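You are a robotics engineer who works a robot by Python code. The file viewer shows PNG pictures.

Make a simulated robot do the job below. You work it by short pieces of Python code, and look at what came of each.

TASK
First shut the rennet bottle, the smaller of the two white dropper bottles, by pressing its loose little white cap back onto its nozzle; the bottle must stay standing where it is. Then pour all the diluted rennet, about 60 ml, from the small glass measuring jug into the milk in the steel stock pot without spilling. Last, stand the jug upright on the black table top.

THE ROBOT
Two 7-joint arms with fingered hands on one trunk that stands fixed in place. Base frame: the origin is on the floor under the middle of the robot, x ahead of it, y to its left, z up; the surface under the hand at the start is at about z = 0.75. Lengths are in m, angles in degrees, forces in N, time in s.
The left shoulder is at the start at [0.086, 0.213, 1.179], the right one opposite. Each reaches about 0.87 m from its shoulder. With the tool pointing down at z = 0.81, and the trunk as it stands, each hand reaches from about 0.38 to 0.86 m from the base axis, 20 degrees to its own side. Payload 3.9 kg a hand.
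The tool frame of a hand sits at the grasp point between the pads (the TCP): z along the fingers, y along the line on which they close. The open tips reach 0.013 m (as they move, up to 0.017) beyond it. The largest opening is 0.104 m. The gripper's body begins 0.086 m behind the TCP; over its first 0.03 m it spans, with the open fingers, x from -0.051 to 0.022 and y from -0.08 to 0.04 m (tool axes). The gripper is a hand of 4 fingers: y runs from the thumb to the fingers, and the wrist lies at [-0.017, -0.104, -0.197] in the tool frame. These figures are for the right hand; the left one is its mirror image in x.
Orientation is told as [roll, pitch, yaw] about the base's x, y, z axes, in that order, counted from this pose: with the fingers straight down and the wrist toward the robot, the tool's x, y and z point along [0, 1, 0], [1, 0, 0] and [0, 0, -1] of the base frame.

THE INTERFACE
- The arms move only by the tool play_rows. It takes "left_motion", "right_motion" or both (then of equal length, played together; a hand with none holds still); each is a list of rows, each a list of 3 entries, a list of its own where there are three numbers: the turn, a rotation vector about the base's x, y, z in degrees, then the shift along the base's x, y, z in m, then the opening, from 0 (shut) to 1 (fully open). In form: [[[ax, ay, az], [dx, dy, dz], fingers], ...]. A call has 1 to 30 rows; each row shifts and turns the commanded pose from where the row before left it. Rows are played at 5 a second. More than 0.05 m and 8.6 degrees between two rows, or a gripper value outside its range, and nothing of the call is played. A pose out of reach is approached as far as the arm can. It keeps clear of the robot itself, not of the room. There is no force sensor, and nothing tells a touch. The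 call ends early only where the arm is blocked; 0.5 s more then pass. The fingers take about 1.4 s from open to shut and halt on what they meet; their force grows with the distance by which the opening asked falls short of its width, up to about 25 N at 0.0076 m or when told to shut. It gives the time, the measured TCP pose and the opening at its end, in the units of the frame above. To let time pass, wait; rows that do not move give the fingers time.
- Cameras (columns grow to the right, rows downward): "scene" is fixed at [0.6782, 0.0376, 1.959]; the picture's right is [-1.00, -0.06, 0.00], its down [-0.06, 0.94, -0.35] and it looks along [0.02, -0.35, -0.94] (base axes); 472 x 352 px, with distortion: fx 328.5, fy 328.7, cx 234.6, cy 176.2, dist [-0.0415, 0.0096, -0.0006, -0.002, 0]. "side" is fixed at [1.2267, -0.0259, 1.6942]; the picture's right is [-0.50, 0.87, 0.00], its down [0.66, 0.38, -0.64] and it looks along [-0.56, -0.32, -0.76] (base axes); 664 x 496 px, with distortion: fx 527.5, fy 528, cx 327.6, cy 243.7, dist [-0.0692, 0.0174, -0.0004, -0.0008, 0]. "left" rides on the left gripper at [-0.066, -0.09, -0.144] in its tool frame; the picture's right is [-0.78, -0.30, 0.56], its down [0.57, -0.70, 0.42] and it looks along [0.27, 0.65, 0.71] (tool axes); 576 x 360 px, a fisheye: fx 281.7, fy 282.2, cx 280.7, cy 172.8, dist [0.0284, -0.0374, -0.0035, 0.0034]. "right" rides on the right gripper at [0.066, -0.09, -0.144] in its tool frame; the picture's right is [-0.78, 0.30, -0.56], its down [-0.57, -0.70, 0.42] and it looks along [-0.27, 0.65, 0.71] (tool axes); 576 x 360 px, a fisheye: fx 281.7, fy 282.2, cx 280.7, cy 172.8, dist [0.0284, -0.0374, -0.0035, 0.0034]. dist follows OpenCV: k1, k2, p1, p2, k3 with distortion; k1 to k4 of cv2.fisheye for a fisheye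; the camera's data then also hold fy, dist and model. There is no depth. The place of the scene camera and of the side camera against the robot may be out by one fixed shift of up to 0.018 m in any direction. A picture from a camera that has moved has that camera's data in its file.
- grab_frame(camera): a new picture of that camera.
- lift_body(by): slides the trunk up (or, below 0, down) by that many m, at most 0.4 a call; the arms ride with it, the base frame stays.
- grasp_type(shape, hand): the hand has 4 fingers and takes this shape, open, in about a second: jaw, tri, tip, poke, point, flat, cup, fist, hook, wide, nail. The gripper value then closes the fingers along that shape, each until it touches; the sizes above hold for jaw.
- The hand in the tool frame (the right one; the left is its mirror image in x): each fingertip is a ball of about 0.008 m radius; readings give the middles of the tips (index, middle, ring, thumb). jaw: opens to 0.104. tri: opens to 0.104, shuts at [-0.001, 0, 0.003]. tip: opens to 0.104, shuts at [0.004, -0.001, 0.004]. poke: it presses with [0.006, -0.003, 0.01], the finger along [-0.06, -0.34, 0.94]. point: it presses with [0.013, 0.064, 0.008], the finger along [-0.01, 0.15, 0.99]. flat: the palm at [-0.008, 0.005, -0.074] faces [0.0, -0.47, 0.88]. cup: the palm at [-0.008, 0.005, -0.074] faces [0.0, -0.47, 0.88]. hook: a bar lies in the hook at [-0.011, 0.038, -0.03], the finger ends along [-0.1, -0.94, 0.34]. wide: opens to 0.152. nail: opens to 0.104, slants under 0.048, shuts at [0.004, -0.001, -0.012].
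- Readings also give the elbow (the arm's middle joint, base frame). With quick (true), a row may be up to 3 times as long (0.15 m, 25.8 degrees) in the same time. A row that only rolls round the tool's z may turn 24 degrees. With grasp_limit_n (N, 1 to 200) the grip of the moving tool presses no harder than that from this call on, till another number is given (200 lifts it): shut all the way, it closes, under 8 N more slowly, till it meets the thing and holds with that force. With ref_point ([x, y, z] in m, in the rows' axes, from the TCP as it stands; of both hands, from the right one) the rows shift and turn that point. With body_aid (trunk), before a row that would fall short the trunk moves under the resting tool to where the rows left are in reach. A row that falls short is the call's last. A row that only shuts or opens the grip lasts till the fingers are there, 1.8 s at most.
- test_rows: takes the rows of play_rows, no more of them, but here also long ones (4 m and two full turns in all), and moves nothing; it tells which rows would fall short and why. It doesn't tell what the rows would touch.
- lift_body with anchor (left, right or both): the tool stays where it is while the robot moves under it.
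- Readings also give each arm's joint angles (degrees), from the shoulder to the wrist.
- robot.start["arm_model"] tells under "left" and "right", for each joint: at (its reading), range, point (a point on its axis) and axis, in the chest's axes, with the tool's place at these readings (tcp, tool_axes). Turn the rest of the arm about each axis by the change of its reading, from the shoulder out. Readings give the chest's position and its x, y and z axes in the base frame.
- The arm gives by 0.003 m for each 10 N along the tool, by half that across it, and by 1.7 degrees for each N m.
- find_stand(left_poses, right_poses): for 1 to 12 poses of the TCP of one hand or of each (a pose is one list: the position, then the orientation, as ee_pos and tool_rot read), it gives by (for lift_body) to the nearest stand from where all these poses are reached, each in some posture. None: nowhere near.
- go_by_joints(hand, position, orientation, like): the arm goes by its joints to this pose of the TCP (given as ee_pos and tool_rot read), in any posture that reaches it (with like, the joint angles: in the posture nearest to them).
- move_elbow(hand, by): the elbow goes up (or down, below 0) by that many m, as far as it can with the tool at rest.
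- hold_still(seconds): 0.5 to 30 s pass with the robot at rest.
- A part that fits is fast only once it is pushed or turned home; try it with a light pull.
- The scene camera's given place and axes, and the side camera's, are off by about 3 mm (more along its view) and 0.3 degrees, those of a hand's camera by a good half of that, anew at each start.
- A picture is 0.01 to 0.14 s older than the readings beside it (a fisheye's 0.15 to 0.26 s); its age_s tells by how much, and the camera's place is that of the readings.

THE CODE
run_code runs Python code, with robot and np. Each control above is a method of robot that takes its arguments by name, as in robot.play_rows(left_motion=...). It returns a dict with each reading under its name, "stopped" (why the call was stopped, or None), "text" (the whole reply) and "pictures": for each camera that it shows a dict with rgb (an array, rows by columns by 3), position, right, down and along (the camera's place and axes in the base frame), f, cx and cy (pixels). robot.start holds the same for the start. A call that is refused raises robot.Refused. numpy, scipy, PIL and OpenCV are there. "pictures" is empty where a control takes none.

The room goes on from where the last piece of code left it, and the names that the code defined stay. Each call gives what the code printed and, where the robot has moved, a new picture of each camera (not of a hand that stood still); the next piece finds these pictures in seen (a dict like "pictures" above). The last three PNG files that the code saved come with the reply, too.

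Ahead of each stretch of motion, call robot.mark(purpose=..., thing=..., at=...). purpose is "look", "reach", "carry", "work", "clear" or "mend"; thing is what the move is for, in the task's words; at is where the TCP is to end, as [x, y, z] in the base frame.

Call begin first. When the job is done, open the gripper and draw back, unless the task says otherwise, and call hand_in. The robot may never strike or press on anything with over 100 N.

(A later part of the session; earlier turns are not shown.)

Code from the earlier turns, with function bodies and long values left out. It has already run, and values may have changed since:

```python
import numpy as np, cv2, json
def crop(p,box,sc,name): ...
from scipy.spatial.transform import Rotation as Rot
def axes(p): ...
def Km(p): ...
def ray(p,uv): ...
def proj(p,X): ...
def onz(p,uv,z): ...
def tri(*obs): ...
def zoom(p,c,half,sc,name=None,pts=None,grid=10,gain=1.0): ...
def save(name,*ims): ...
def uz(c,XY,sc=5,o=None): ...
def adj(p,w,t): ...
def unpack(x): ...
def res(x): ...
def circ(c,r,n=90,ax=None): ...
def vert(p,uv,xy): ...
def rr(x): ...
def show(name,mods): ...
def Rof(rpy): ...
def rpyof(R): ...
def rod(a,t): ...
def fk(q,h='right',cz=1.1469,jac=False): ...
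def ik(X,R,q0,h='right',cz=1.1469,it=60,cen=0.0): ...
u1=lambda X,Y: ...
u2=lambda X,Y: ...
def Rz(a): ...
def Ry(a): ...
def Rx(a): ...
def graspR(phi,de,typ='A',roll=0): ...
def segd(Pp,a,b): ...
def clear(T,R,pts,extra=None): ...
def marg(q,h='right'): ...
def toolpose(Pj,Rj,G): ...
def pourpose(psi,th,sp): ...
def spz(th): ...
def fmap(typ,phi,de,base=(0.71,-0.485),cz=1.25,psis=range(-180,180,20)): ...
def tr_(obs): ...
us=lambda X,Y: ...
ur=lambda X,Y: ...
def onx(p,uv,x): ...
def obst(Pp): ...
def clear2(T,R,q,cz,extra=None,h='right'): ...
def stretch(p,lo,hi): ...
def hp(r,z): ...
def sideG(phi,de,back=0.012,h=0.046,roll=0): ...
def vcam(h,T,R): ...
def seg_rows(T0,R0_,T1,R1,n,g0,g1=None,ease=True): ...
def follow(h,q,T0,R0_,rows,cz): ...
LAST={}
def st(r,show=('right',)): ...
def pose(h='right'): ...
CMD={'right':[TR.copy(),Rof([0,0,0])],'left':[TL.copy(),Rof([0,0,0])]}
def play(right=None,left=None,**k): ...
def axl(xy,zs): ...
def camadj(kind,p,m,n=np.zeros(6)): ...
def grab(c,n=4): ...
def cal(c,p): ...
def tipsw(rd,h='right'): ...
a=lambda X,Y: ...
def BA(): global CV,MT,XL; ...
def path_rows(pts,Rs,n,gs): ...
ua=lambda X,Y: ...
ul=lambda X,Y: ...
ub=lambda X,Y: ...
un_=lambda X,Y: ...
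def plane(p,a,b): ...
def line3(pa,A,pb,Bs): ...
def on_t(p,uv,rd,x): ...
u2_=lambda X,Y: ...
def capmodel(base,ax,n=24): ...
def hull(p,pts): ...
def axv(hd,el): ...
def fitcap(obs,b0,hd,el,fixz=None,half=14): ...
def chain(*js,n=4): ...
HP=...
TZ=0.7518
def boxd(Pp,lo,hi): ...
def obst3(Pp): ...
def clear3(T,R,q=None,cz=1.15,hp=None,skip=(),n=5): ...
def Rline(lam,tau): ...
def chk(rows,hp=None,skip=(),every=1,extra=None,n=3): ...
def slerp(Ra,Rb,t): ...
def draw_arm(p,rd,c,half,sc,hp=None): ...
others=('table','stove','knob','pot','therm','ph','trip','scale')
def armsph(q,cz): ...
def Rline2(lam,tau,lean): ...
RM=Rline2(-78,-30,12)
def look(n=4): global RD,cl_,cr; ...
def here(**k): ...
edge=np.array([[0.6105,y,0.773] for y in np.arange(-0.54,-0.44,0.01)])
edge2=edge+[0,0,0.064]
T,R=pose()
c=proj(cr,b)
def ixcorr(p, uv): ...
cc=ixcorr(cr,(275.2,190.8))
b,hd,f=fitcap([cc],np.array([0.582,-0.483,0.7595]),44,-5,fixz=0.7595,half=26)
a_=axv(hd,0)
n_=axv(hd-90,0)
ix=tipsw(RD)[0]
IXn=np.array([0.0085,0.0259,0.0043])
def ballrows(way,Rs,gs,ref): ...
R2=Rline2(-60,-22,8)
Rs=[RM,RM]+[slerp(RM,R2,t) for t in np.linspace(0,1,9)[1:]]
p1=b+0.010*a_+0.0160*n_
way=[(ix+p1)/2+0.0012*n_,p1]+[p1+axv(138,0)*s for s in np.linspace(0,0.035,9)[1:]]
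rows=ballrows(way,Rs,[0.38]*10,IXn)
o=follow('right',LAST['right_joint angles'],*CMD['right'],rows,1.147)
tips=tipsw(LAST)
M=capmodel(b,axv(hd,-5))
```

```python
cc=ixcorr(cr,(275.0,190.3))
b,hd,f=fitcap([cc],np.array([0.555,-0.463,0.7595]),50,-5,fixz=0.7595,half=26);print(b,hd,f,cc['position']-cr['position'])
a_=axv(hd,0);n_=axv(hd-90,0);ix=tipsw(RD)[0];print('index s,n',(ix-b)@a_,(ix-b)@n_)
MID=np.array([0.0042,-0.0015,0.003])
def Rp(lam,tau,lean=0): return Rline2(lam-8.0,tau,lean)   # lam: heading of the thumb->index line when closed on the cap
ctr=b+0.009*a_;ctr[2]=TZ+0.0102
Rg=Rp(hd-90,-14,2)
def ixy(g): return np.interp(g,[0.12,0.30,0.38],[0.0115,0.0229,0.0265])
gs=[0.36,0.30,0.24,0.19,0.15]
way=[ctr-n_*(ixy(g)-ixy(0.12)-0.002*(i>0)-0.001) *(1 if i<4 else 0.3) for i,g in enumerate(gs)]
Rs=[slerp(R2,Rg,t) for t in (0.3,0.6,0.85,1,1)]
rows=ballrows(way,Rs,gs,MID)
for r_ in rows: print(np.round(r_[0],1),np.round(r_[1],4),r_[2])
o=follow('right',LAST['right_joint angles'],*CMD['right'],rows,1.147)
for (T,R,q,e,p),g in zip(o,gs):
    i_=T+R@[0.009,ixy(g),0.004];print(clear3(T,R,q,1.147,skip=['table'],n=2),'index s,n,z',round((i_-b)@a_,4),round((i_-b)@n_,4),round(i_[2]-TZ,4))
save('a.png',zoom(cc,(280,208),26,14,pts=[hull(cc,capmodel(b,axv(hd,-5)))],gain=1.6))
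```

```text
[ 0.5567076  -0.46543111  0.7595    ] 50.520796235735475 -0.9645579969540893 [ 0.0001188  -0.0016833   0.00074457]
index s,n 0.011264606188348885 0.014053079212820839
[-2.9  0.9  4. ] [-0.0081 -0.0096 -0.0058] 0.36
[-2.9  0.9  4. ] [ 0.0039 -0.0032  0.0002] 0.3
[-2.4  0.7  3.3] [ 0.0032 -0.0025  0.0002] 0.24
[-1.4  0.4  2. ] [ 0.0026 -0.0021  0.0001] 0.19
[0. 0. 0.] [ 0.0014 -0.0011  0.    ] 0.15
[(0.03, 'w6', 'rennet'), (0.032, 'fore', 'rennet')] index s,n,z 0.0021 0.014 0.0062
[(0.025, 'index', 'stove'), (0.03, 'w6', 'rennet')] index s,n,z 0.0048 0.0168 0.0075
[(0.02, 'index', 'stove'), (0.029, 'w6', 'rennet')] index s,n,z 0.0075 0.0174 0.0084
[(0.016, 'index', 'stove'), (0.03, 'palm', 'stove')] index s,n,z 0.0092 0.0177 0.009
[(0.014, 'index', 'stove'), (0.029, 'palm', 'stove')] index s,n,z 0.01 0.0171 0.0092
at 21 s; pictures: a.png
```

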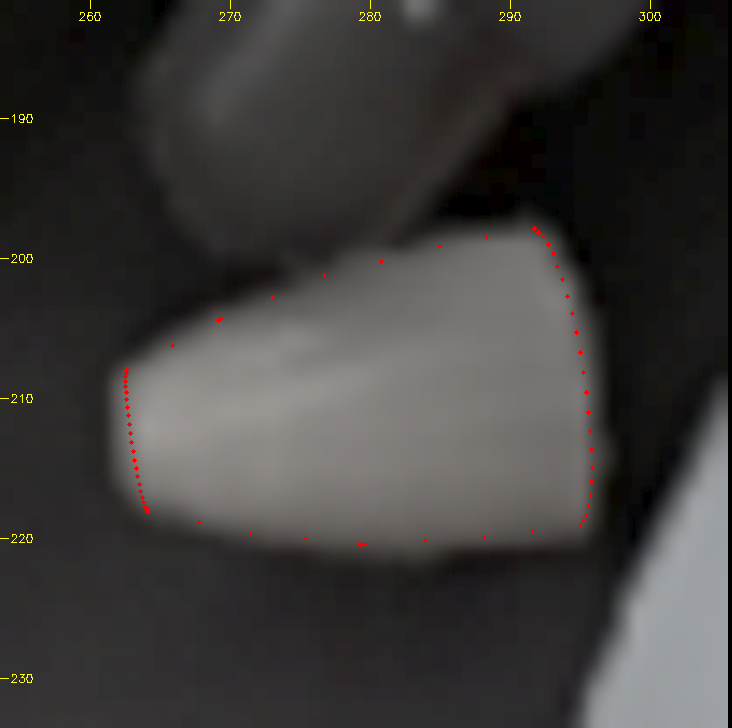

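```python
def ballrows(way,Rs,gs,refs):
    T=CMD['right'][0].copy();R=CMD['right'][1].copy();err=T-pose()[0];rows=[];refs=np.array(refs,float)
    if refs.ndim==1: refs=np.tile(refs,(len(way),1))
    for X,Rn,g,ref in zip(way,Rs,gs,refs):
        Tn=np.array(X)-Rn@ref+err;rows.append([Rot.from_matrix(Rn@R.T).as_rotvec(degrees=True).tolist(),(Tn-T).tolist(),float(g)]);T,R=Tn,Rn
    return rows
gs=[0.38,0.33,0.27,0.22,0.18,0.18]
P_=lambda n:np.r_[(b+0.0095*a_+n*n_)[:2],TZ+0.0098]
way=[P_(0.0165),P_(0.018),P_(0.018),P_(0.0175),P_(0.0168),P_(0.0165)]
rows=ballrows(way,[slerp(R2,Rg,t) for t in (0.25,0.55,0.8,1,1,1)],gs,[[0.009,0.0018+0.065*g,0.004] for g in gs])
robot.mark(purpose='mend',thing='little white cap',at=(ctr-Rg@MID).tolist())
r=play(rows+[[[0,0,0],[0,0,0],0.0]],grasp_limit_n=2);look(2);tips=tipsw(LAST);print(tips[[0,3]])
M=capmodel(b,axv(hd,-5))
save('a.png',zoom(cr,(272,225),40,12,pts=[hull(cr,M),proj(cr,tips[[0,3]])],gain=1.8),zoom(cl_,(490,148),20,18,pts=[hull(cl_,M),proj(cl_,tips[[0,3]])],gain=1.8))
```

```text
stopped: None clock 24.2 chest [0.001, -0.0006, 1.1468]
right [0.5618, -0.4628, 0.7657] [13.3, 4.7, -58.6] w 0.0115 q [3.4, 38.8, -5.0, 97.3, 12.6, -73.5, 75.6] elbow [0.118, -0.4025, 0.9217]
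  tips [[0.0077, 0.01, 0.0039], [-0.0104, -0.0034, -0.0479], [-0.0301, -0.0069, -0.0547], [0.0003, -0.0152, 0.002]]
[[ 0.57406803 -0.46679363  0.76286341]
 [ 0.55446905 -0.44934653  0.76507444]]
at 24 s; pictures: scene, right, side, a.png
```

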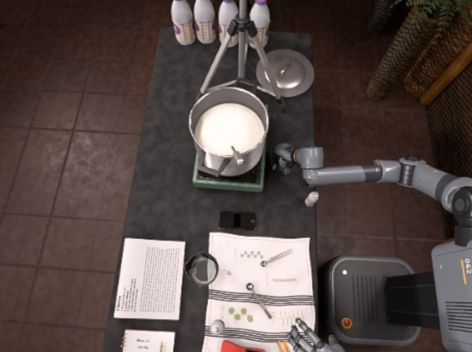

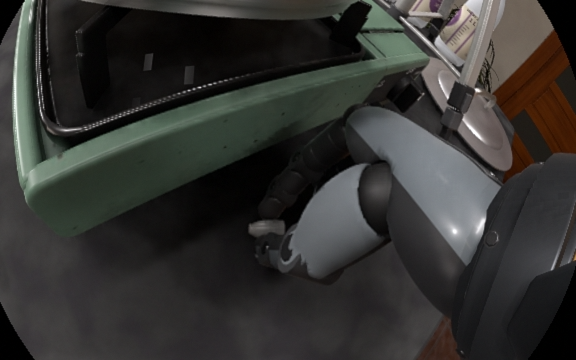

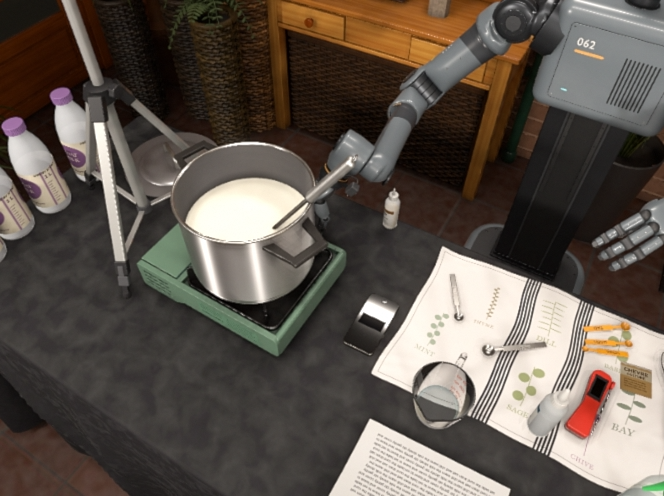

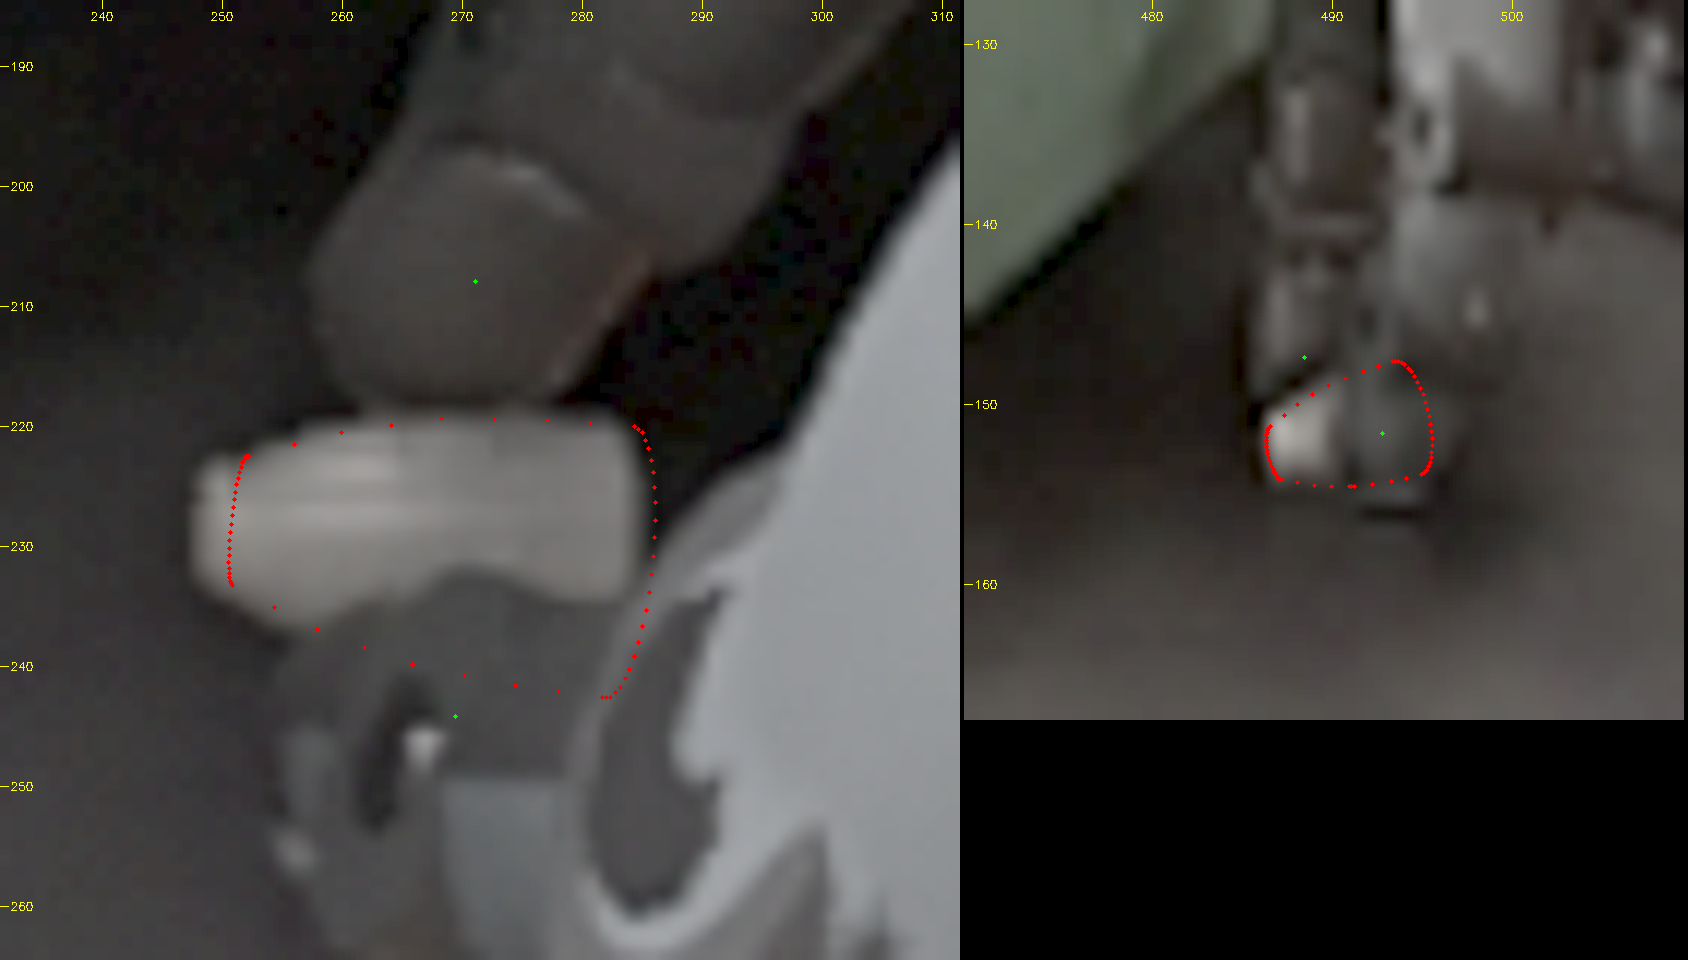

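```python
T,R=pose();m0=T+R@MID;m1=np.array([0.515,-0.485,m0[2]-0.001]);Re=Rp(19.4,0,0);print(rpyof(Re))
n=12;s=np.linspace(0,1,n+1)[1:];s=0.4*s+0.6*(3*s**2-2*s**3)
rows=ballrows([m0+(m1-m0)*t for t in s],[slerp(CMD['right'][1],Re,t) for t in s],[0]*n,MID)
o=follow('right',LAST['right_joint angles'],*CMD['right'],rows,1.147);cl=[clear3(T,R,q,1.147,skip=['table'],n=1)[0] for T,R,q,e,p in o];print(cl)
assert min(cl)[0]>0.012
robot.mark(purpose='mend',thing='little white cap',at=o[-1][0].tolist())
prev=cr
r=play(rows);look(2);tips=tipsw(LAST);print(tips[[0,3]])
save('a.png',zoom(prev,(270,225),35,9,gain=1.8),zoom(cr,(270,225),35,9,pts=[proj(cr,tips[[0,3]])],gain=1.8),zoom(cl_,proj(cl_,m1),16,18,pts=[proj(cl_,tips[[0,3]])],gain=1.8))
```

```text
[ 0.00000000e+00  0.00000000e+00 -1.77635684e-15]
[(0.014, 'index', 'stove'), (0.015, 'index', 'stove'), (0.017, 'index', 'stove'), (0.019, 'index', 'stove'), (0.021, 'index', 'stove'), (0.024, 'index', 'stove'), (0.028, 'index', 'stove'), (0.032, 'index', 'stove'), (0.037, 'index', 'stove'), (0.04, 'ring', 'knob'), (0.041, 'ring', 'knob'), (0.042, 'ring', 'knob')]
stopped: None clock 27.1 chest [0.0008, -0.0003, 1.1469]
right [0.516, -0.4885, 0.7662] [0.2, -0.1, 0.1] w 0.0092 q [-9.1, 62.2, -4.2, 101.8, 52.6, -46.8, 13.0] elbow [0.0632, -0.478, 1.0087]
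  tips [[0.0077, 0.01, 0.0039], [-0.0115, -0.0024, -0.0505], [-0.0302, -0.0061, -0.0582], [-0.0001, -0.0138, 0.0031]]
[[ 0.52599327 -0.48076898  0.76234436]
 [ 0.50220561 -0.48861325  0.76307559]]
at 27 s; pictures: scene, right, side, a.png
```

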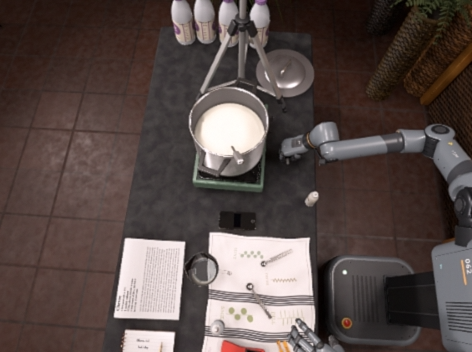

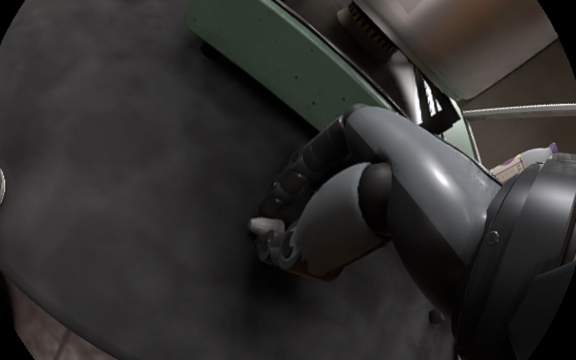

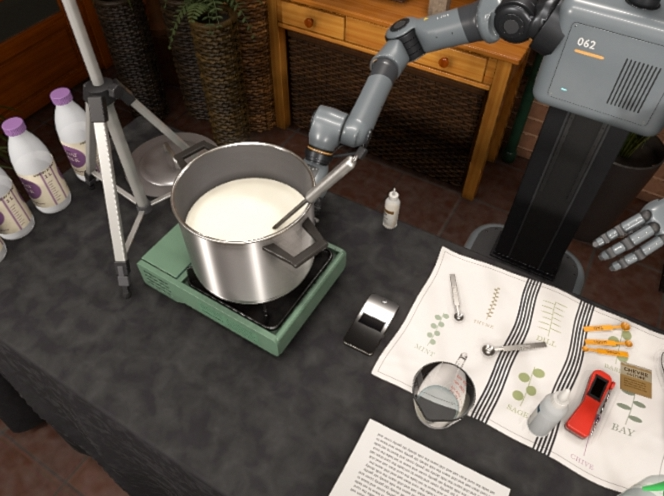

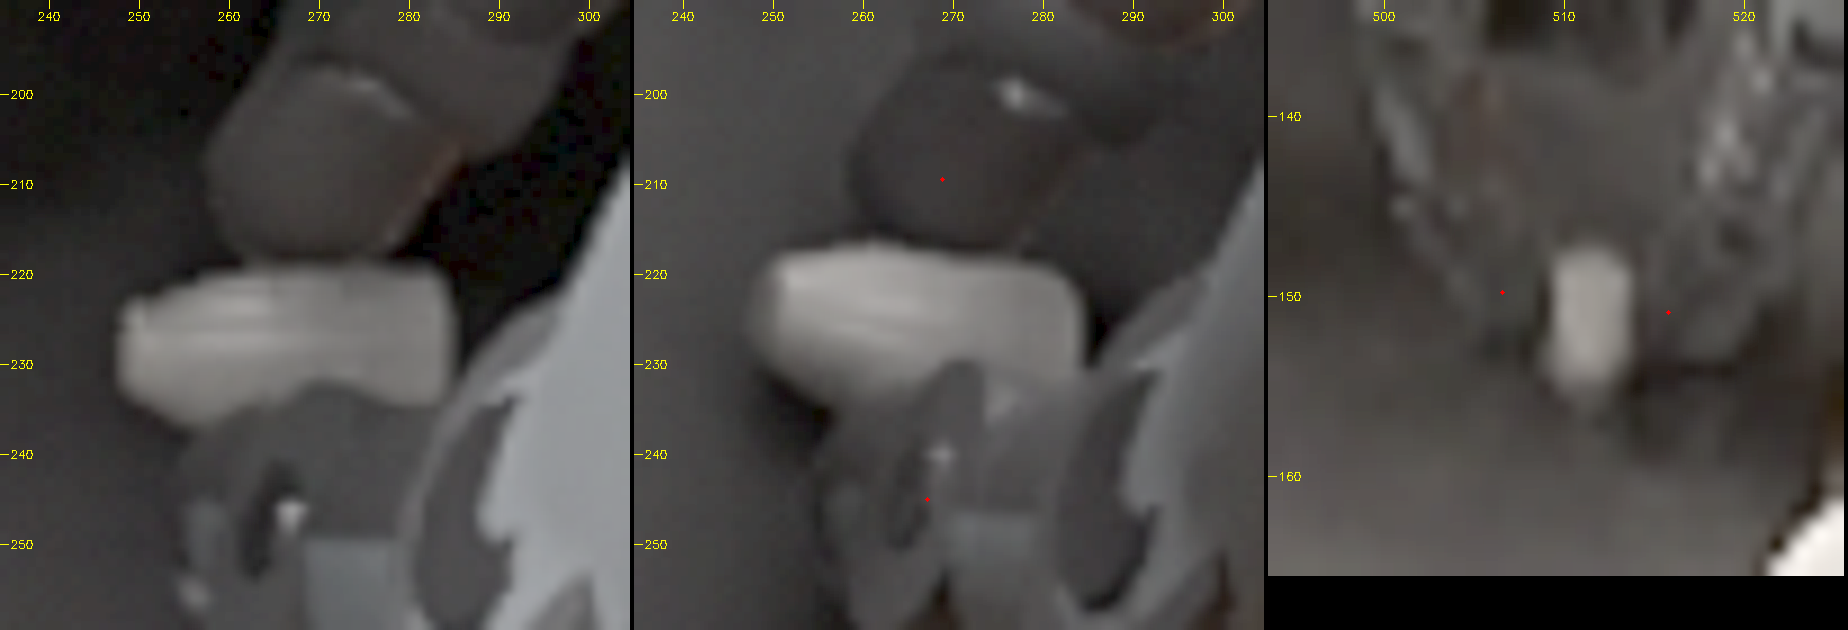

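```python
robot.mark(purpose='mend',thing='little white cap',at=[0.515,-0.488,0.78])
r=play([[[0,0,0],[0,0,0],0.22],[[0,0,0],[0,0,0.006],0.3],[[0,0,0],[0,0,0.008],0.4]])
r=st(robot.grasp_type(shape='nail',hand='right'))
look(4);crO=cr;RDO=dict(RD)
b,hd,f=fitcap([cr],np.array([0.518,-0.494,0.7595]),108,-5,fixz=0.7595,half=26);print(b,hd,f)
M=capmodel(b,axv(hd,-5));tips=tipsw(LAST)
save('a.png',zoom(cr,(272,235),100,5,pts=[hull(cr,M),proj(cr,tips[[0,3]])],gain=1.8),zoom(cl_,(511,135),40,12,pts=[hull(cl_,M),proj(cl_,tips[[0,3]])],gain=1.8))
```

```text
stopped: None clock 29.0 chest [0.0009, -0.0007, 1.1469]
right [0.5149, -0.4906, 0.7775] [0.2, 0.0, 0.0] w 0.0384 q [-9.6, 63.2, -2.9, 103.1, 53.4, -48.0, 13.6] elbow [0.0638, -0.4821, 1.0154]
  tips [[0.0099, 0.0268, 0.0045], [-0.011, -0.0035, -0.0464], [-0.03, -0.0071, -0.0547], [0.0002, -0.0287, 0.0027]]
stopped: None clock 29.9 chest [0.0009, -0.0007, 1.1469]
right [0.5151, -0.4905, 0.7776] [0.2, 0.0, 0.0] w 0.1017 q [-9.5, 63.2, -3.0, 103.1, 53.4, -48.1, 13.6] elbow [0.0613, -0.4824, 1.014]
  tips [[0.0121, 0.0552, 0.0034], [-0.011, -0.0035, -0.0464], [-0.03, -0.0071, -0.0547], [0.0008, -0.0588, 0.0005]]
[ 0.52005647 -0.49266809  0.7595    ] 106.0873956153593 -0.9332817151560017
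at 30 s; pictures: scene, right, side, a.png
```

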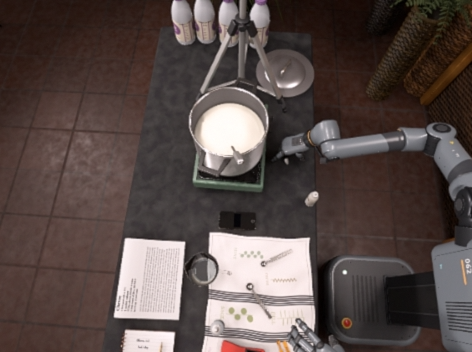

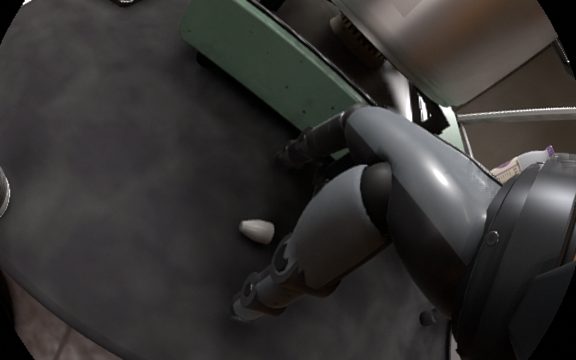

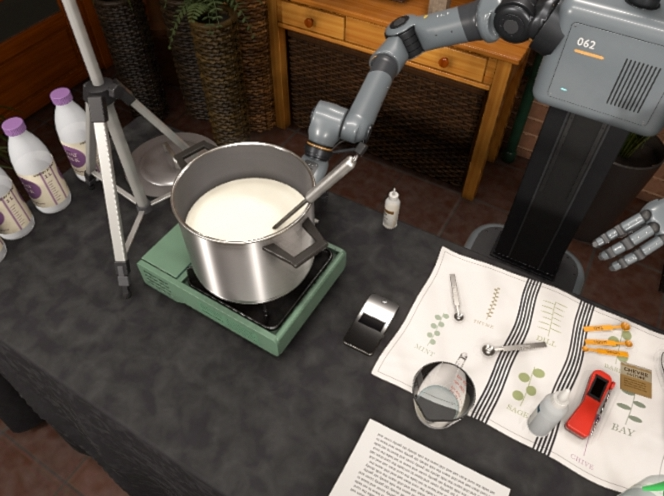

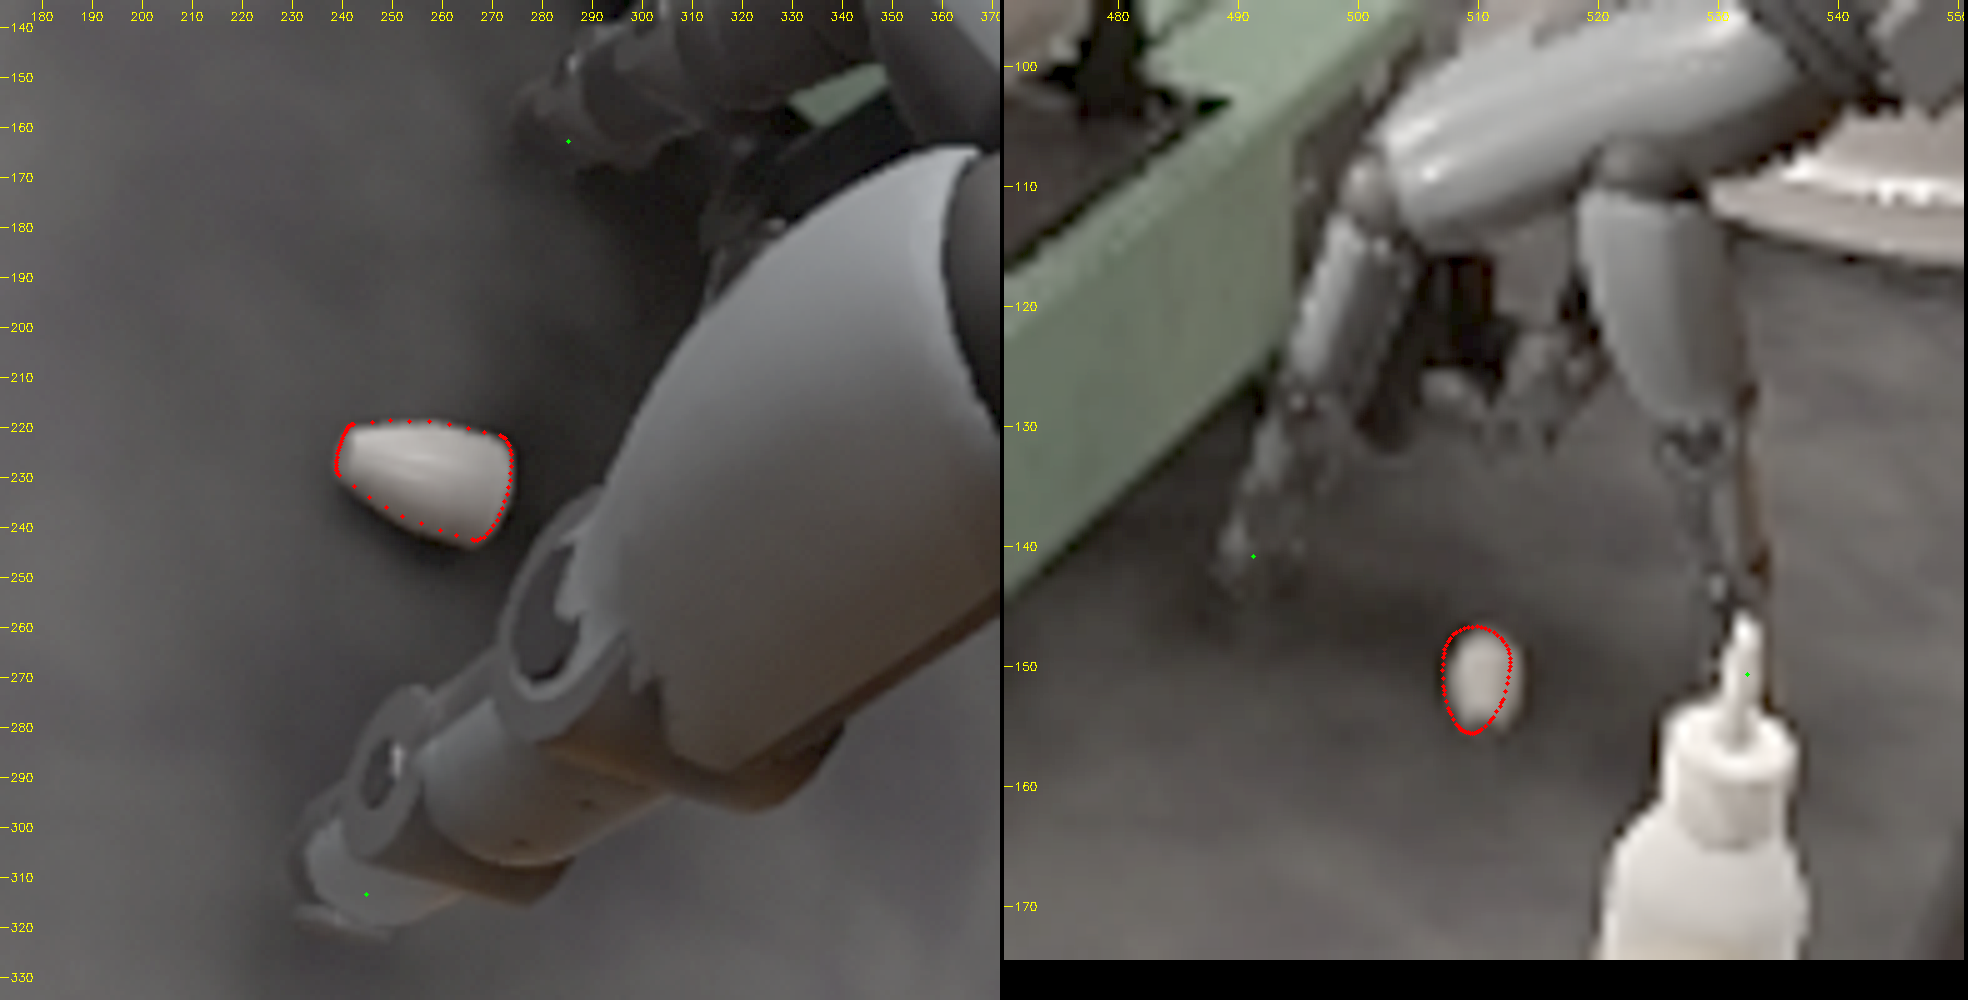

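```python
robot.mark(purpose='mend',thing='little white cap',at=[0.517,-0.488,0.767])
rows=[[[0,0,0],[0.0004,0.0005,0],0.8],[[0,0,0],[0.0004,0.0005,0],0.6],[[0,0,0],[0.0004,0.0005,-0.001],0.45],[[0,0,0],[0.0004,0.0005,-0.002],0.33],[[0,0,0],[0,0.0005,-0.003],0.26],[[0,0,0],[0,0,-0.004],0.26]]
r=play(rows);look(4);tips=tipsw(LAST);print(tips[[0,3]])
save('a.png',zoom(cr,(278,228),55,9,pts=[hull(cr,M),proj(cr,tips[[0,3]])],gain=1.9),zoom(cl_,(511,138),24,20,pts=[hull(cl_,M),proj(cl_,tips[[0,3]])],gain=1.9))
```

```text
stopped: None clock 32.8 chest [0.001, -0.0007, 1.1469]
right [0.5188, -0.4862, 0.7691] [0.2, 0.0, 0.0] w 0.0316 q [-8.6, 62.2, -4.4, 102.2, 52.2, -47.5, 13.7] elbow [0.0652, -0.4792, 1.0097]
  tips [[0.0093, 0.0213, -0.012], [-0.0114, -0.0029, -0.0458], [-0.03, -0.0071, -0.0547], [-0.0001, -0.0237, -0.0147]]
[[ 0.5401     -0.47694194  0.78113239]
 [ 0.4951     -0.48635131  0.78379956]]
at 33 s; pictures: scene, right, side, a.png
```

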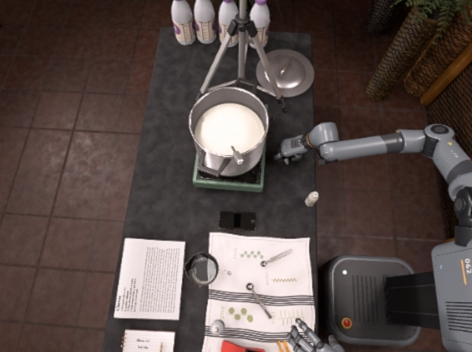

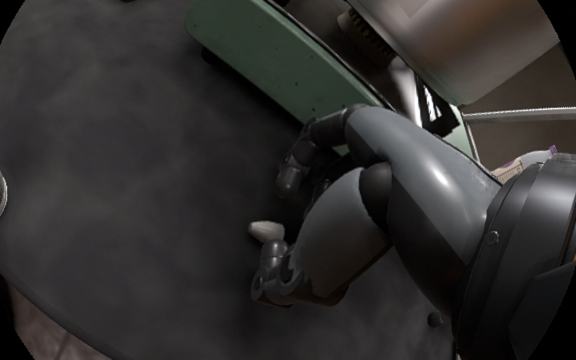

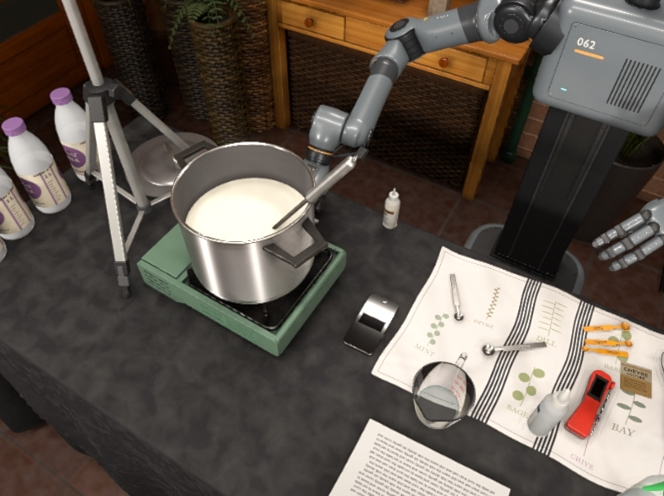

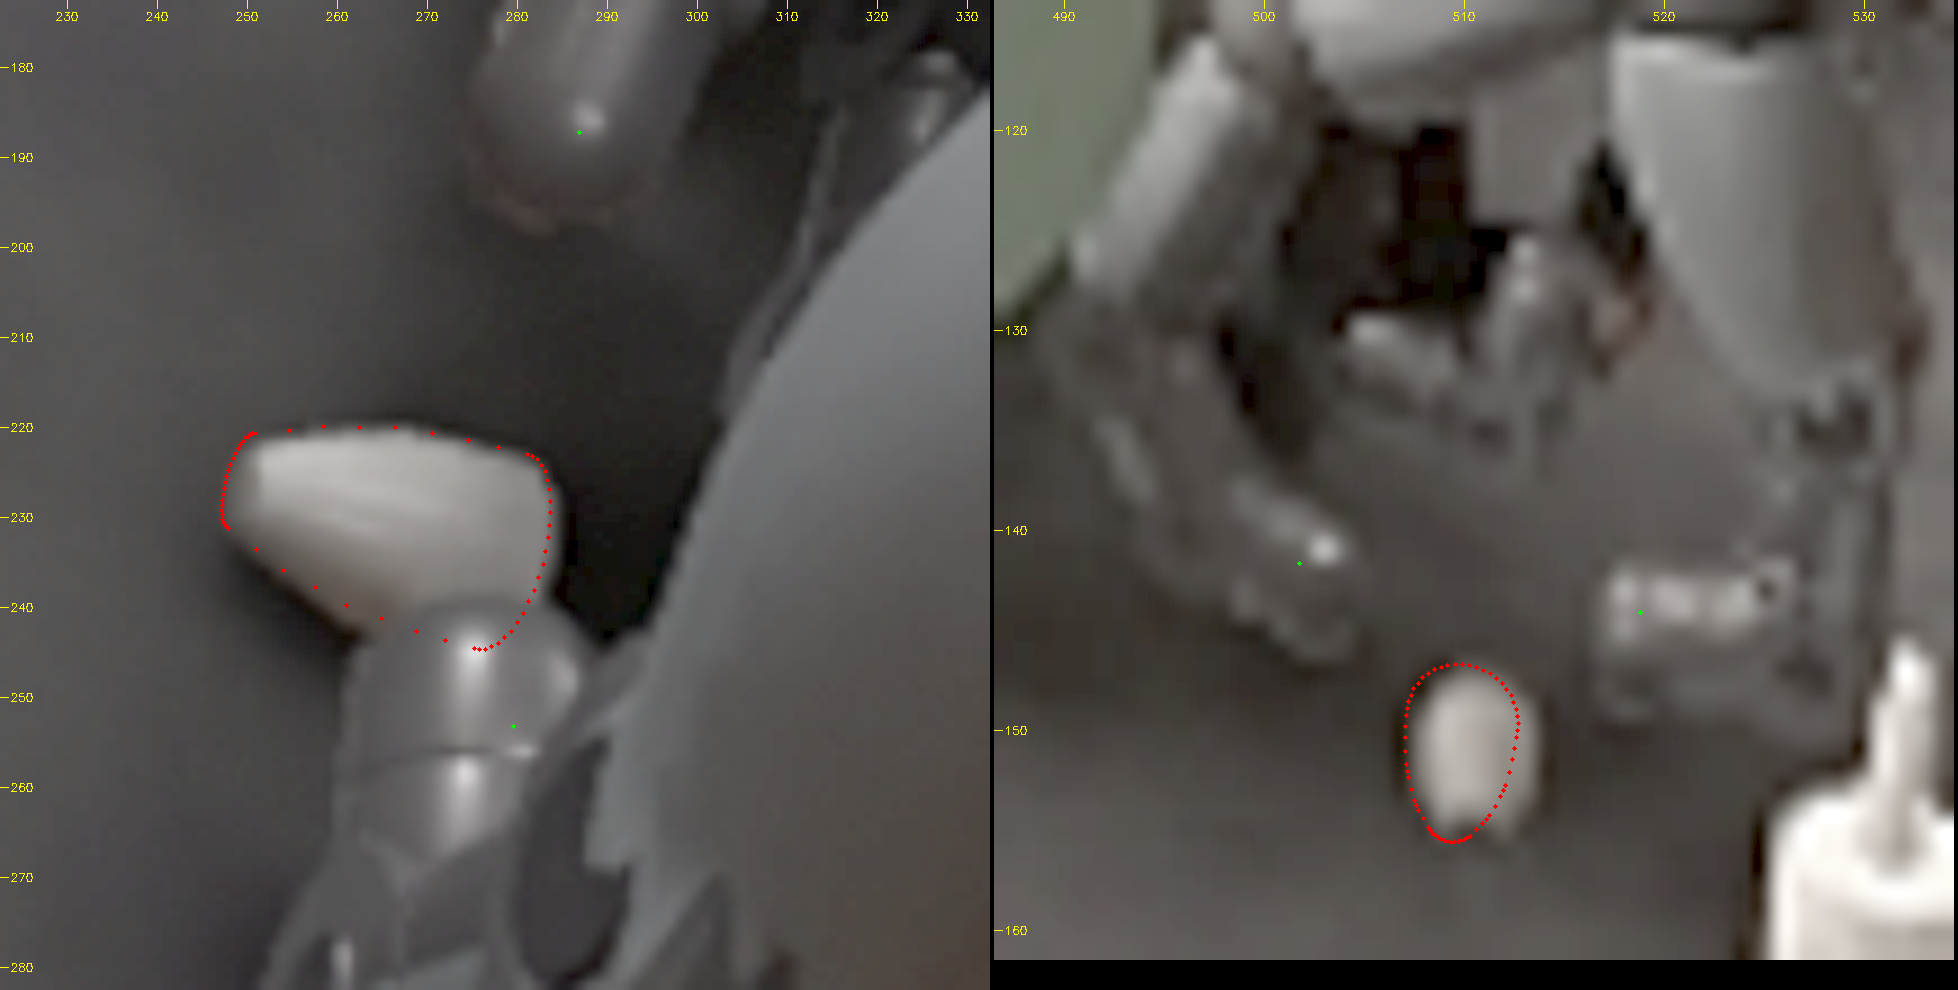

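```python
cr8=cal('right',grab('right',10));cl8=cal('left',grab('left',12));RDN=dict(RD);T,R=pose()
mod={k:HP[k][[0,4,8,12],:3]@R.T+T for k in ('middle','ring')}
save('a.png',zoom(cl8,(511,135),26,20,pts=[proj(cl8,mod['middle']),proj(cl8,mod['ring']),proj(cl8,tips)],gain=2.0,grid=5))
def st2(p,lo,hi):
    q=dict(p);q['rgb']=(255*np.clip((p['rgb'].astype(float)-lo)/(hi-lo),0,1)**0.7).astype(np.uint8);return q
save('b.png',zoom(st2(cr8,5,110),(305,180),50,11,pts=[proj(cr8,mod['middle']),proj(cr8,mod['ring']),proj(cr8,tips)],grid=5),zoom(st2(cr8,10,120),(275,268),40,11,pts=[proj(cr8,tips)],grid=5))
s8=cal('scene',grab('scene',8));save('c.png',zoom(s8,(290,155),24,18,pts=[proj(s8,mod['middle']),proj(s8,mod['ring']),proj(s8,tips)],gain=1.6,grid=5))
```

```text
at 33 s; pictures: a.png, b.png, c.png
```

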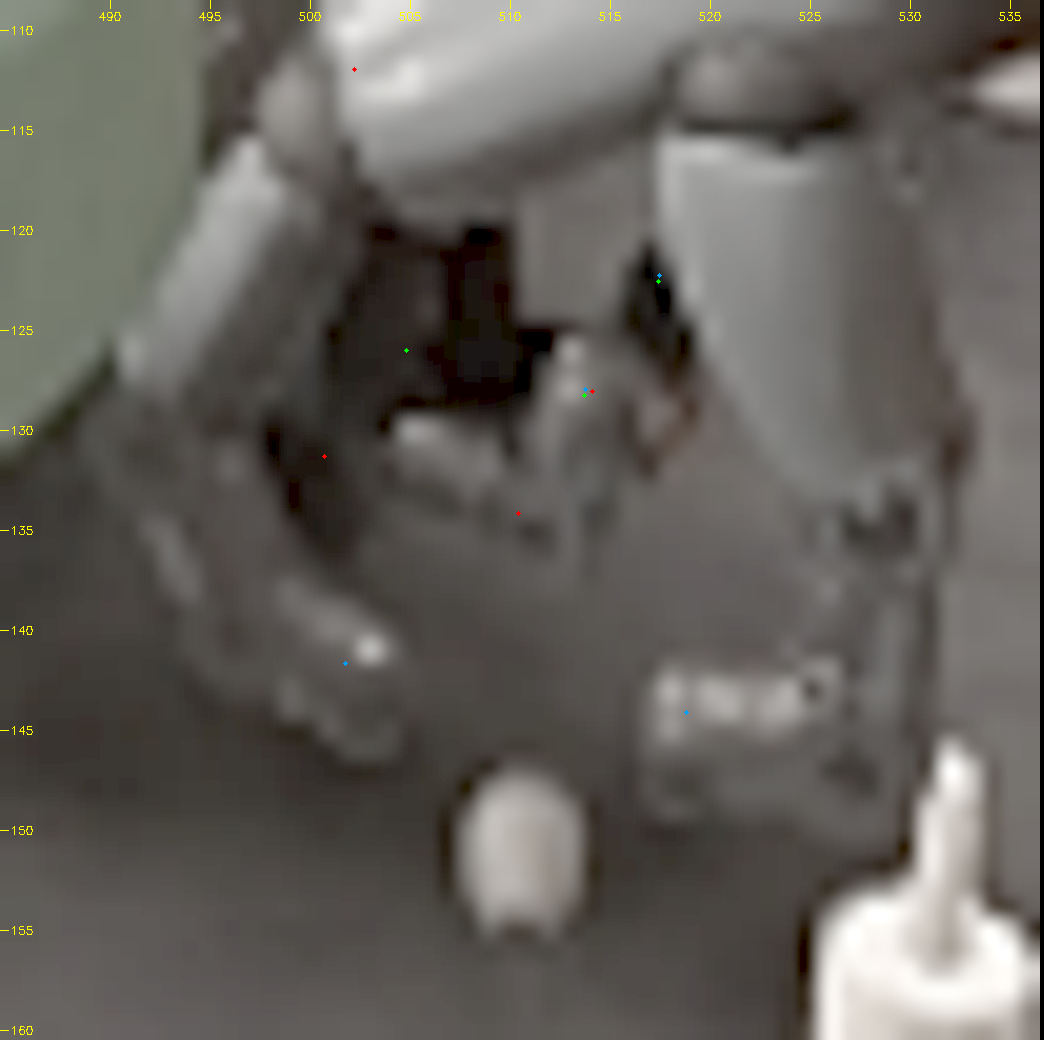

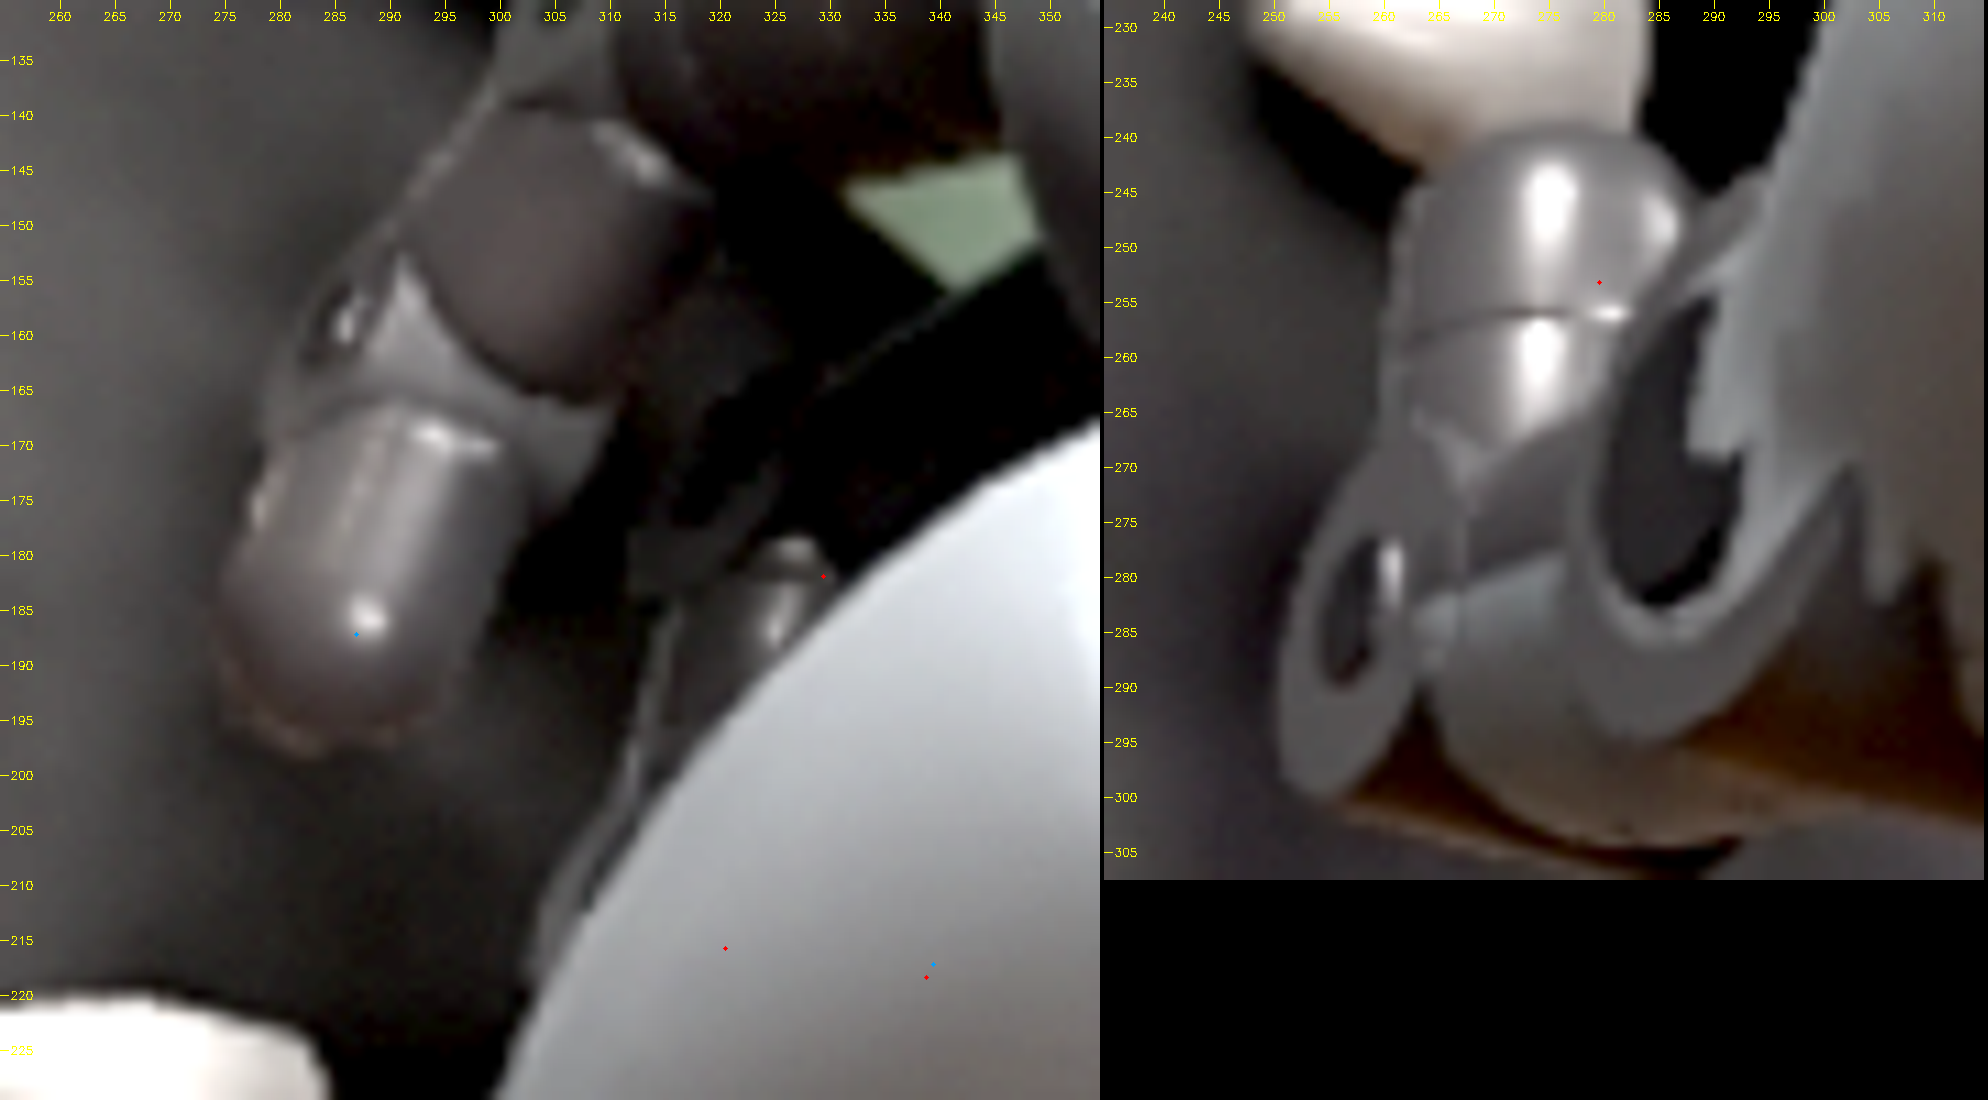

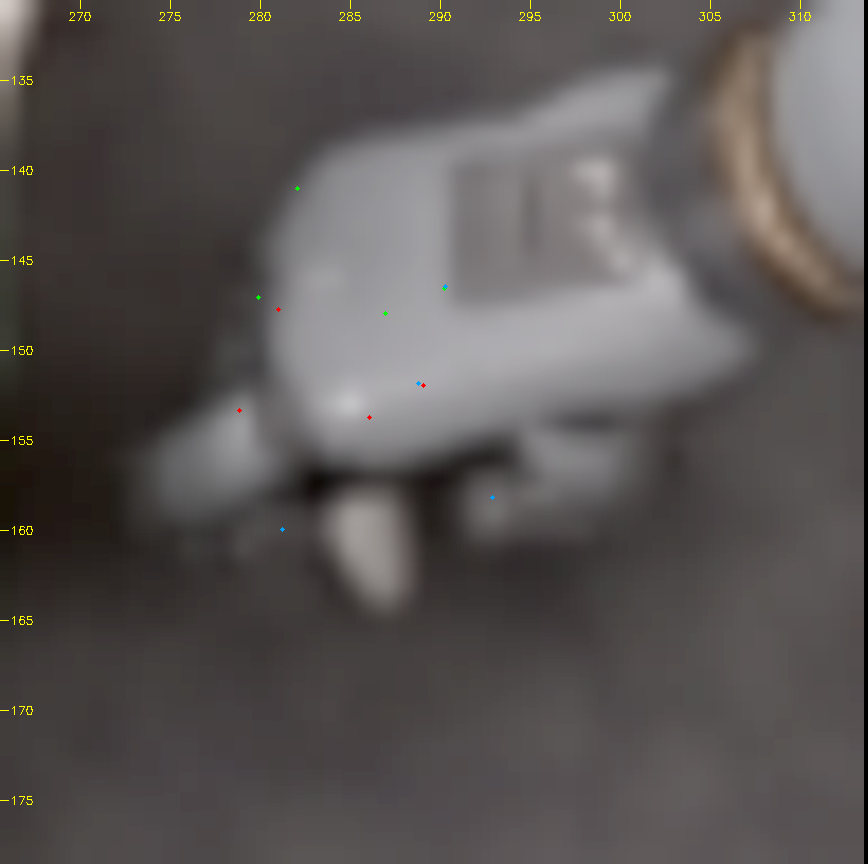

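```python
HN=dict(HP);HN['index']=chain([0.016,0.031,-0.081,.012],[0.013,0.052,-0.04,.010],[0.011,0.037,-0.018,.009],[0.0093,0.0213,-0.012,.008])
HN['thumb']=chain([0.005,-0.03,-0.086,.018],[0.003,-0.046,-0.048,.015],[0.001,-0.044,-0.016,.011],[0,-0.0237,-0.0147,.008])
HN['middle']=chain([-0.011,0.031,-0.078,.012],[-0.011,0.033,-0.03,.011],[-0.011,0.003,-0.030,.009],[-0.011,-0.004,-0.048,.008])
MN=np.array([0.0042,-0.0012,-0.0134]);Rn=Rp(23.4,12,0)
m1=np.array([0.5163,-0.4848,TZ+0.0100]);T,R=pose();m0=T+R@MN;print(m0)
ts=(0.25,0.55,0.8,0.93,1.0)
rows=ballrows([m0+(m1-m0)*np.array([min(1,t*1.3),min(1,t*1.3),t]) for t in ts],[slerp(CMD['right'][1],Rn,min(1,t*1.3)) for t in ts],[0.26]*5,MN)
o=follow('right',LAST['right_joint angles'],*CMD['right'],rows,1.147);print([clear3(T,R,q,1.147,HN,skip=[('index','table'),('thumb','table')],n=2) for T,R,q,e,p in o][-1])
robot.mark(purpose='mend',thing='little white cap',at=o[-1][0].tolist())
r=play(rows);look(4);tips=tipsw(LAST);print(tips[[0,3]],CMD['right'][0]-pose()[0])
b=np.array([0.5186,-0.493,0.7595]);M=capmodel(b,axv(106,-5))
save('a.png',zoom(cr,(283,222),50,9,pts=[hull(cr,M),proj(cr,tips[[0,3]])],gain=1.9),zoom(cl_,(511,145),22,20,pts=[hull(cl_,M),proj(cl_,tips[[0,3]])],gain=1.9))
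```

```text
[ 0.5176     -0.4820468   0.78251458]
[(0.019, 'middle', 'table'), (0.028, 'ring', 'table')]
stopped: None clock 34.1 chest [0.0009, -0.0006, 1.1469]
right [0.5173, -0.4915, 0.75] [-11.7, -2.3, 4.3] w 0.0278 q [-10.1, 59.2, -8.5, 102.9, 34.4, -43.5, 15.3] elbow [0.0549, -0.4714, 0.997]
  tips [[0.0093, 0.0213, -0.012], [-0.0109, -0.0042, -0.0452], [-0.03, -0.0071, -0.0547], [0.0009, -0.0217, -0.0142]]
[[ 0.53726289 -0.47842619  0.76071161]
 [ 0.49484737 -0.48941673  0.76284054]] [ 0.00063762  0.00027216 -0.00073961]
at 34 s; pictures: scene, right, side, a.png
```

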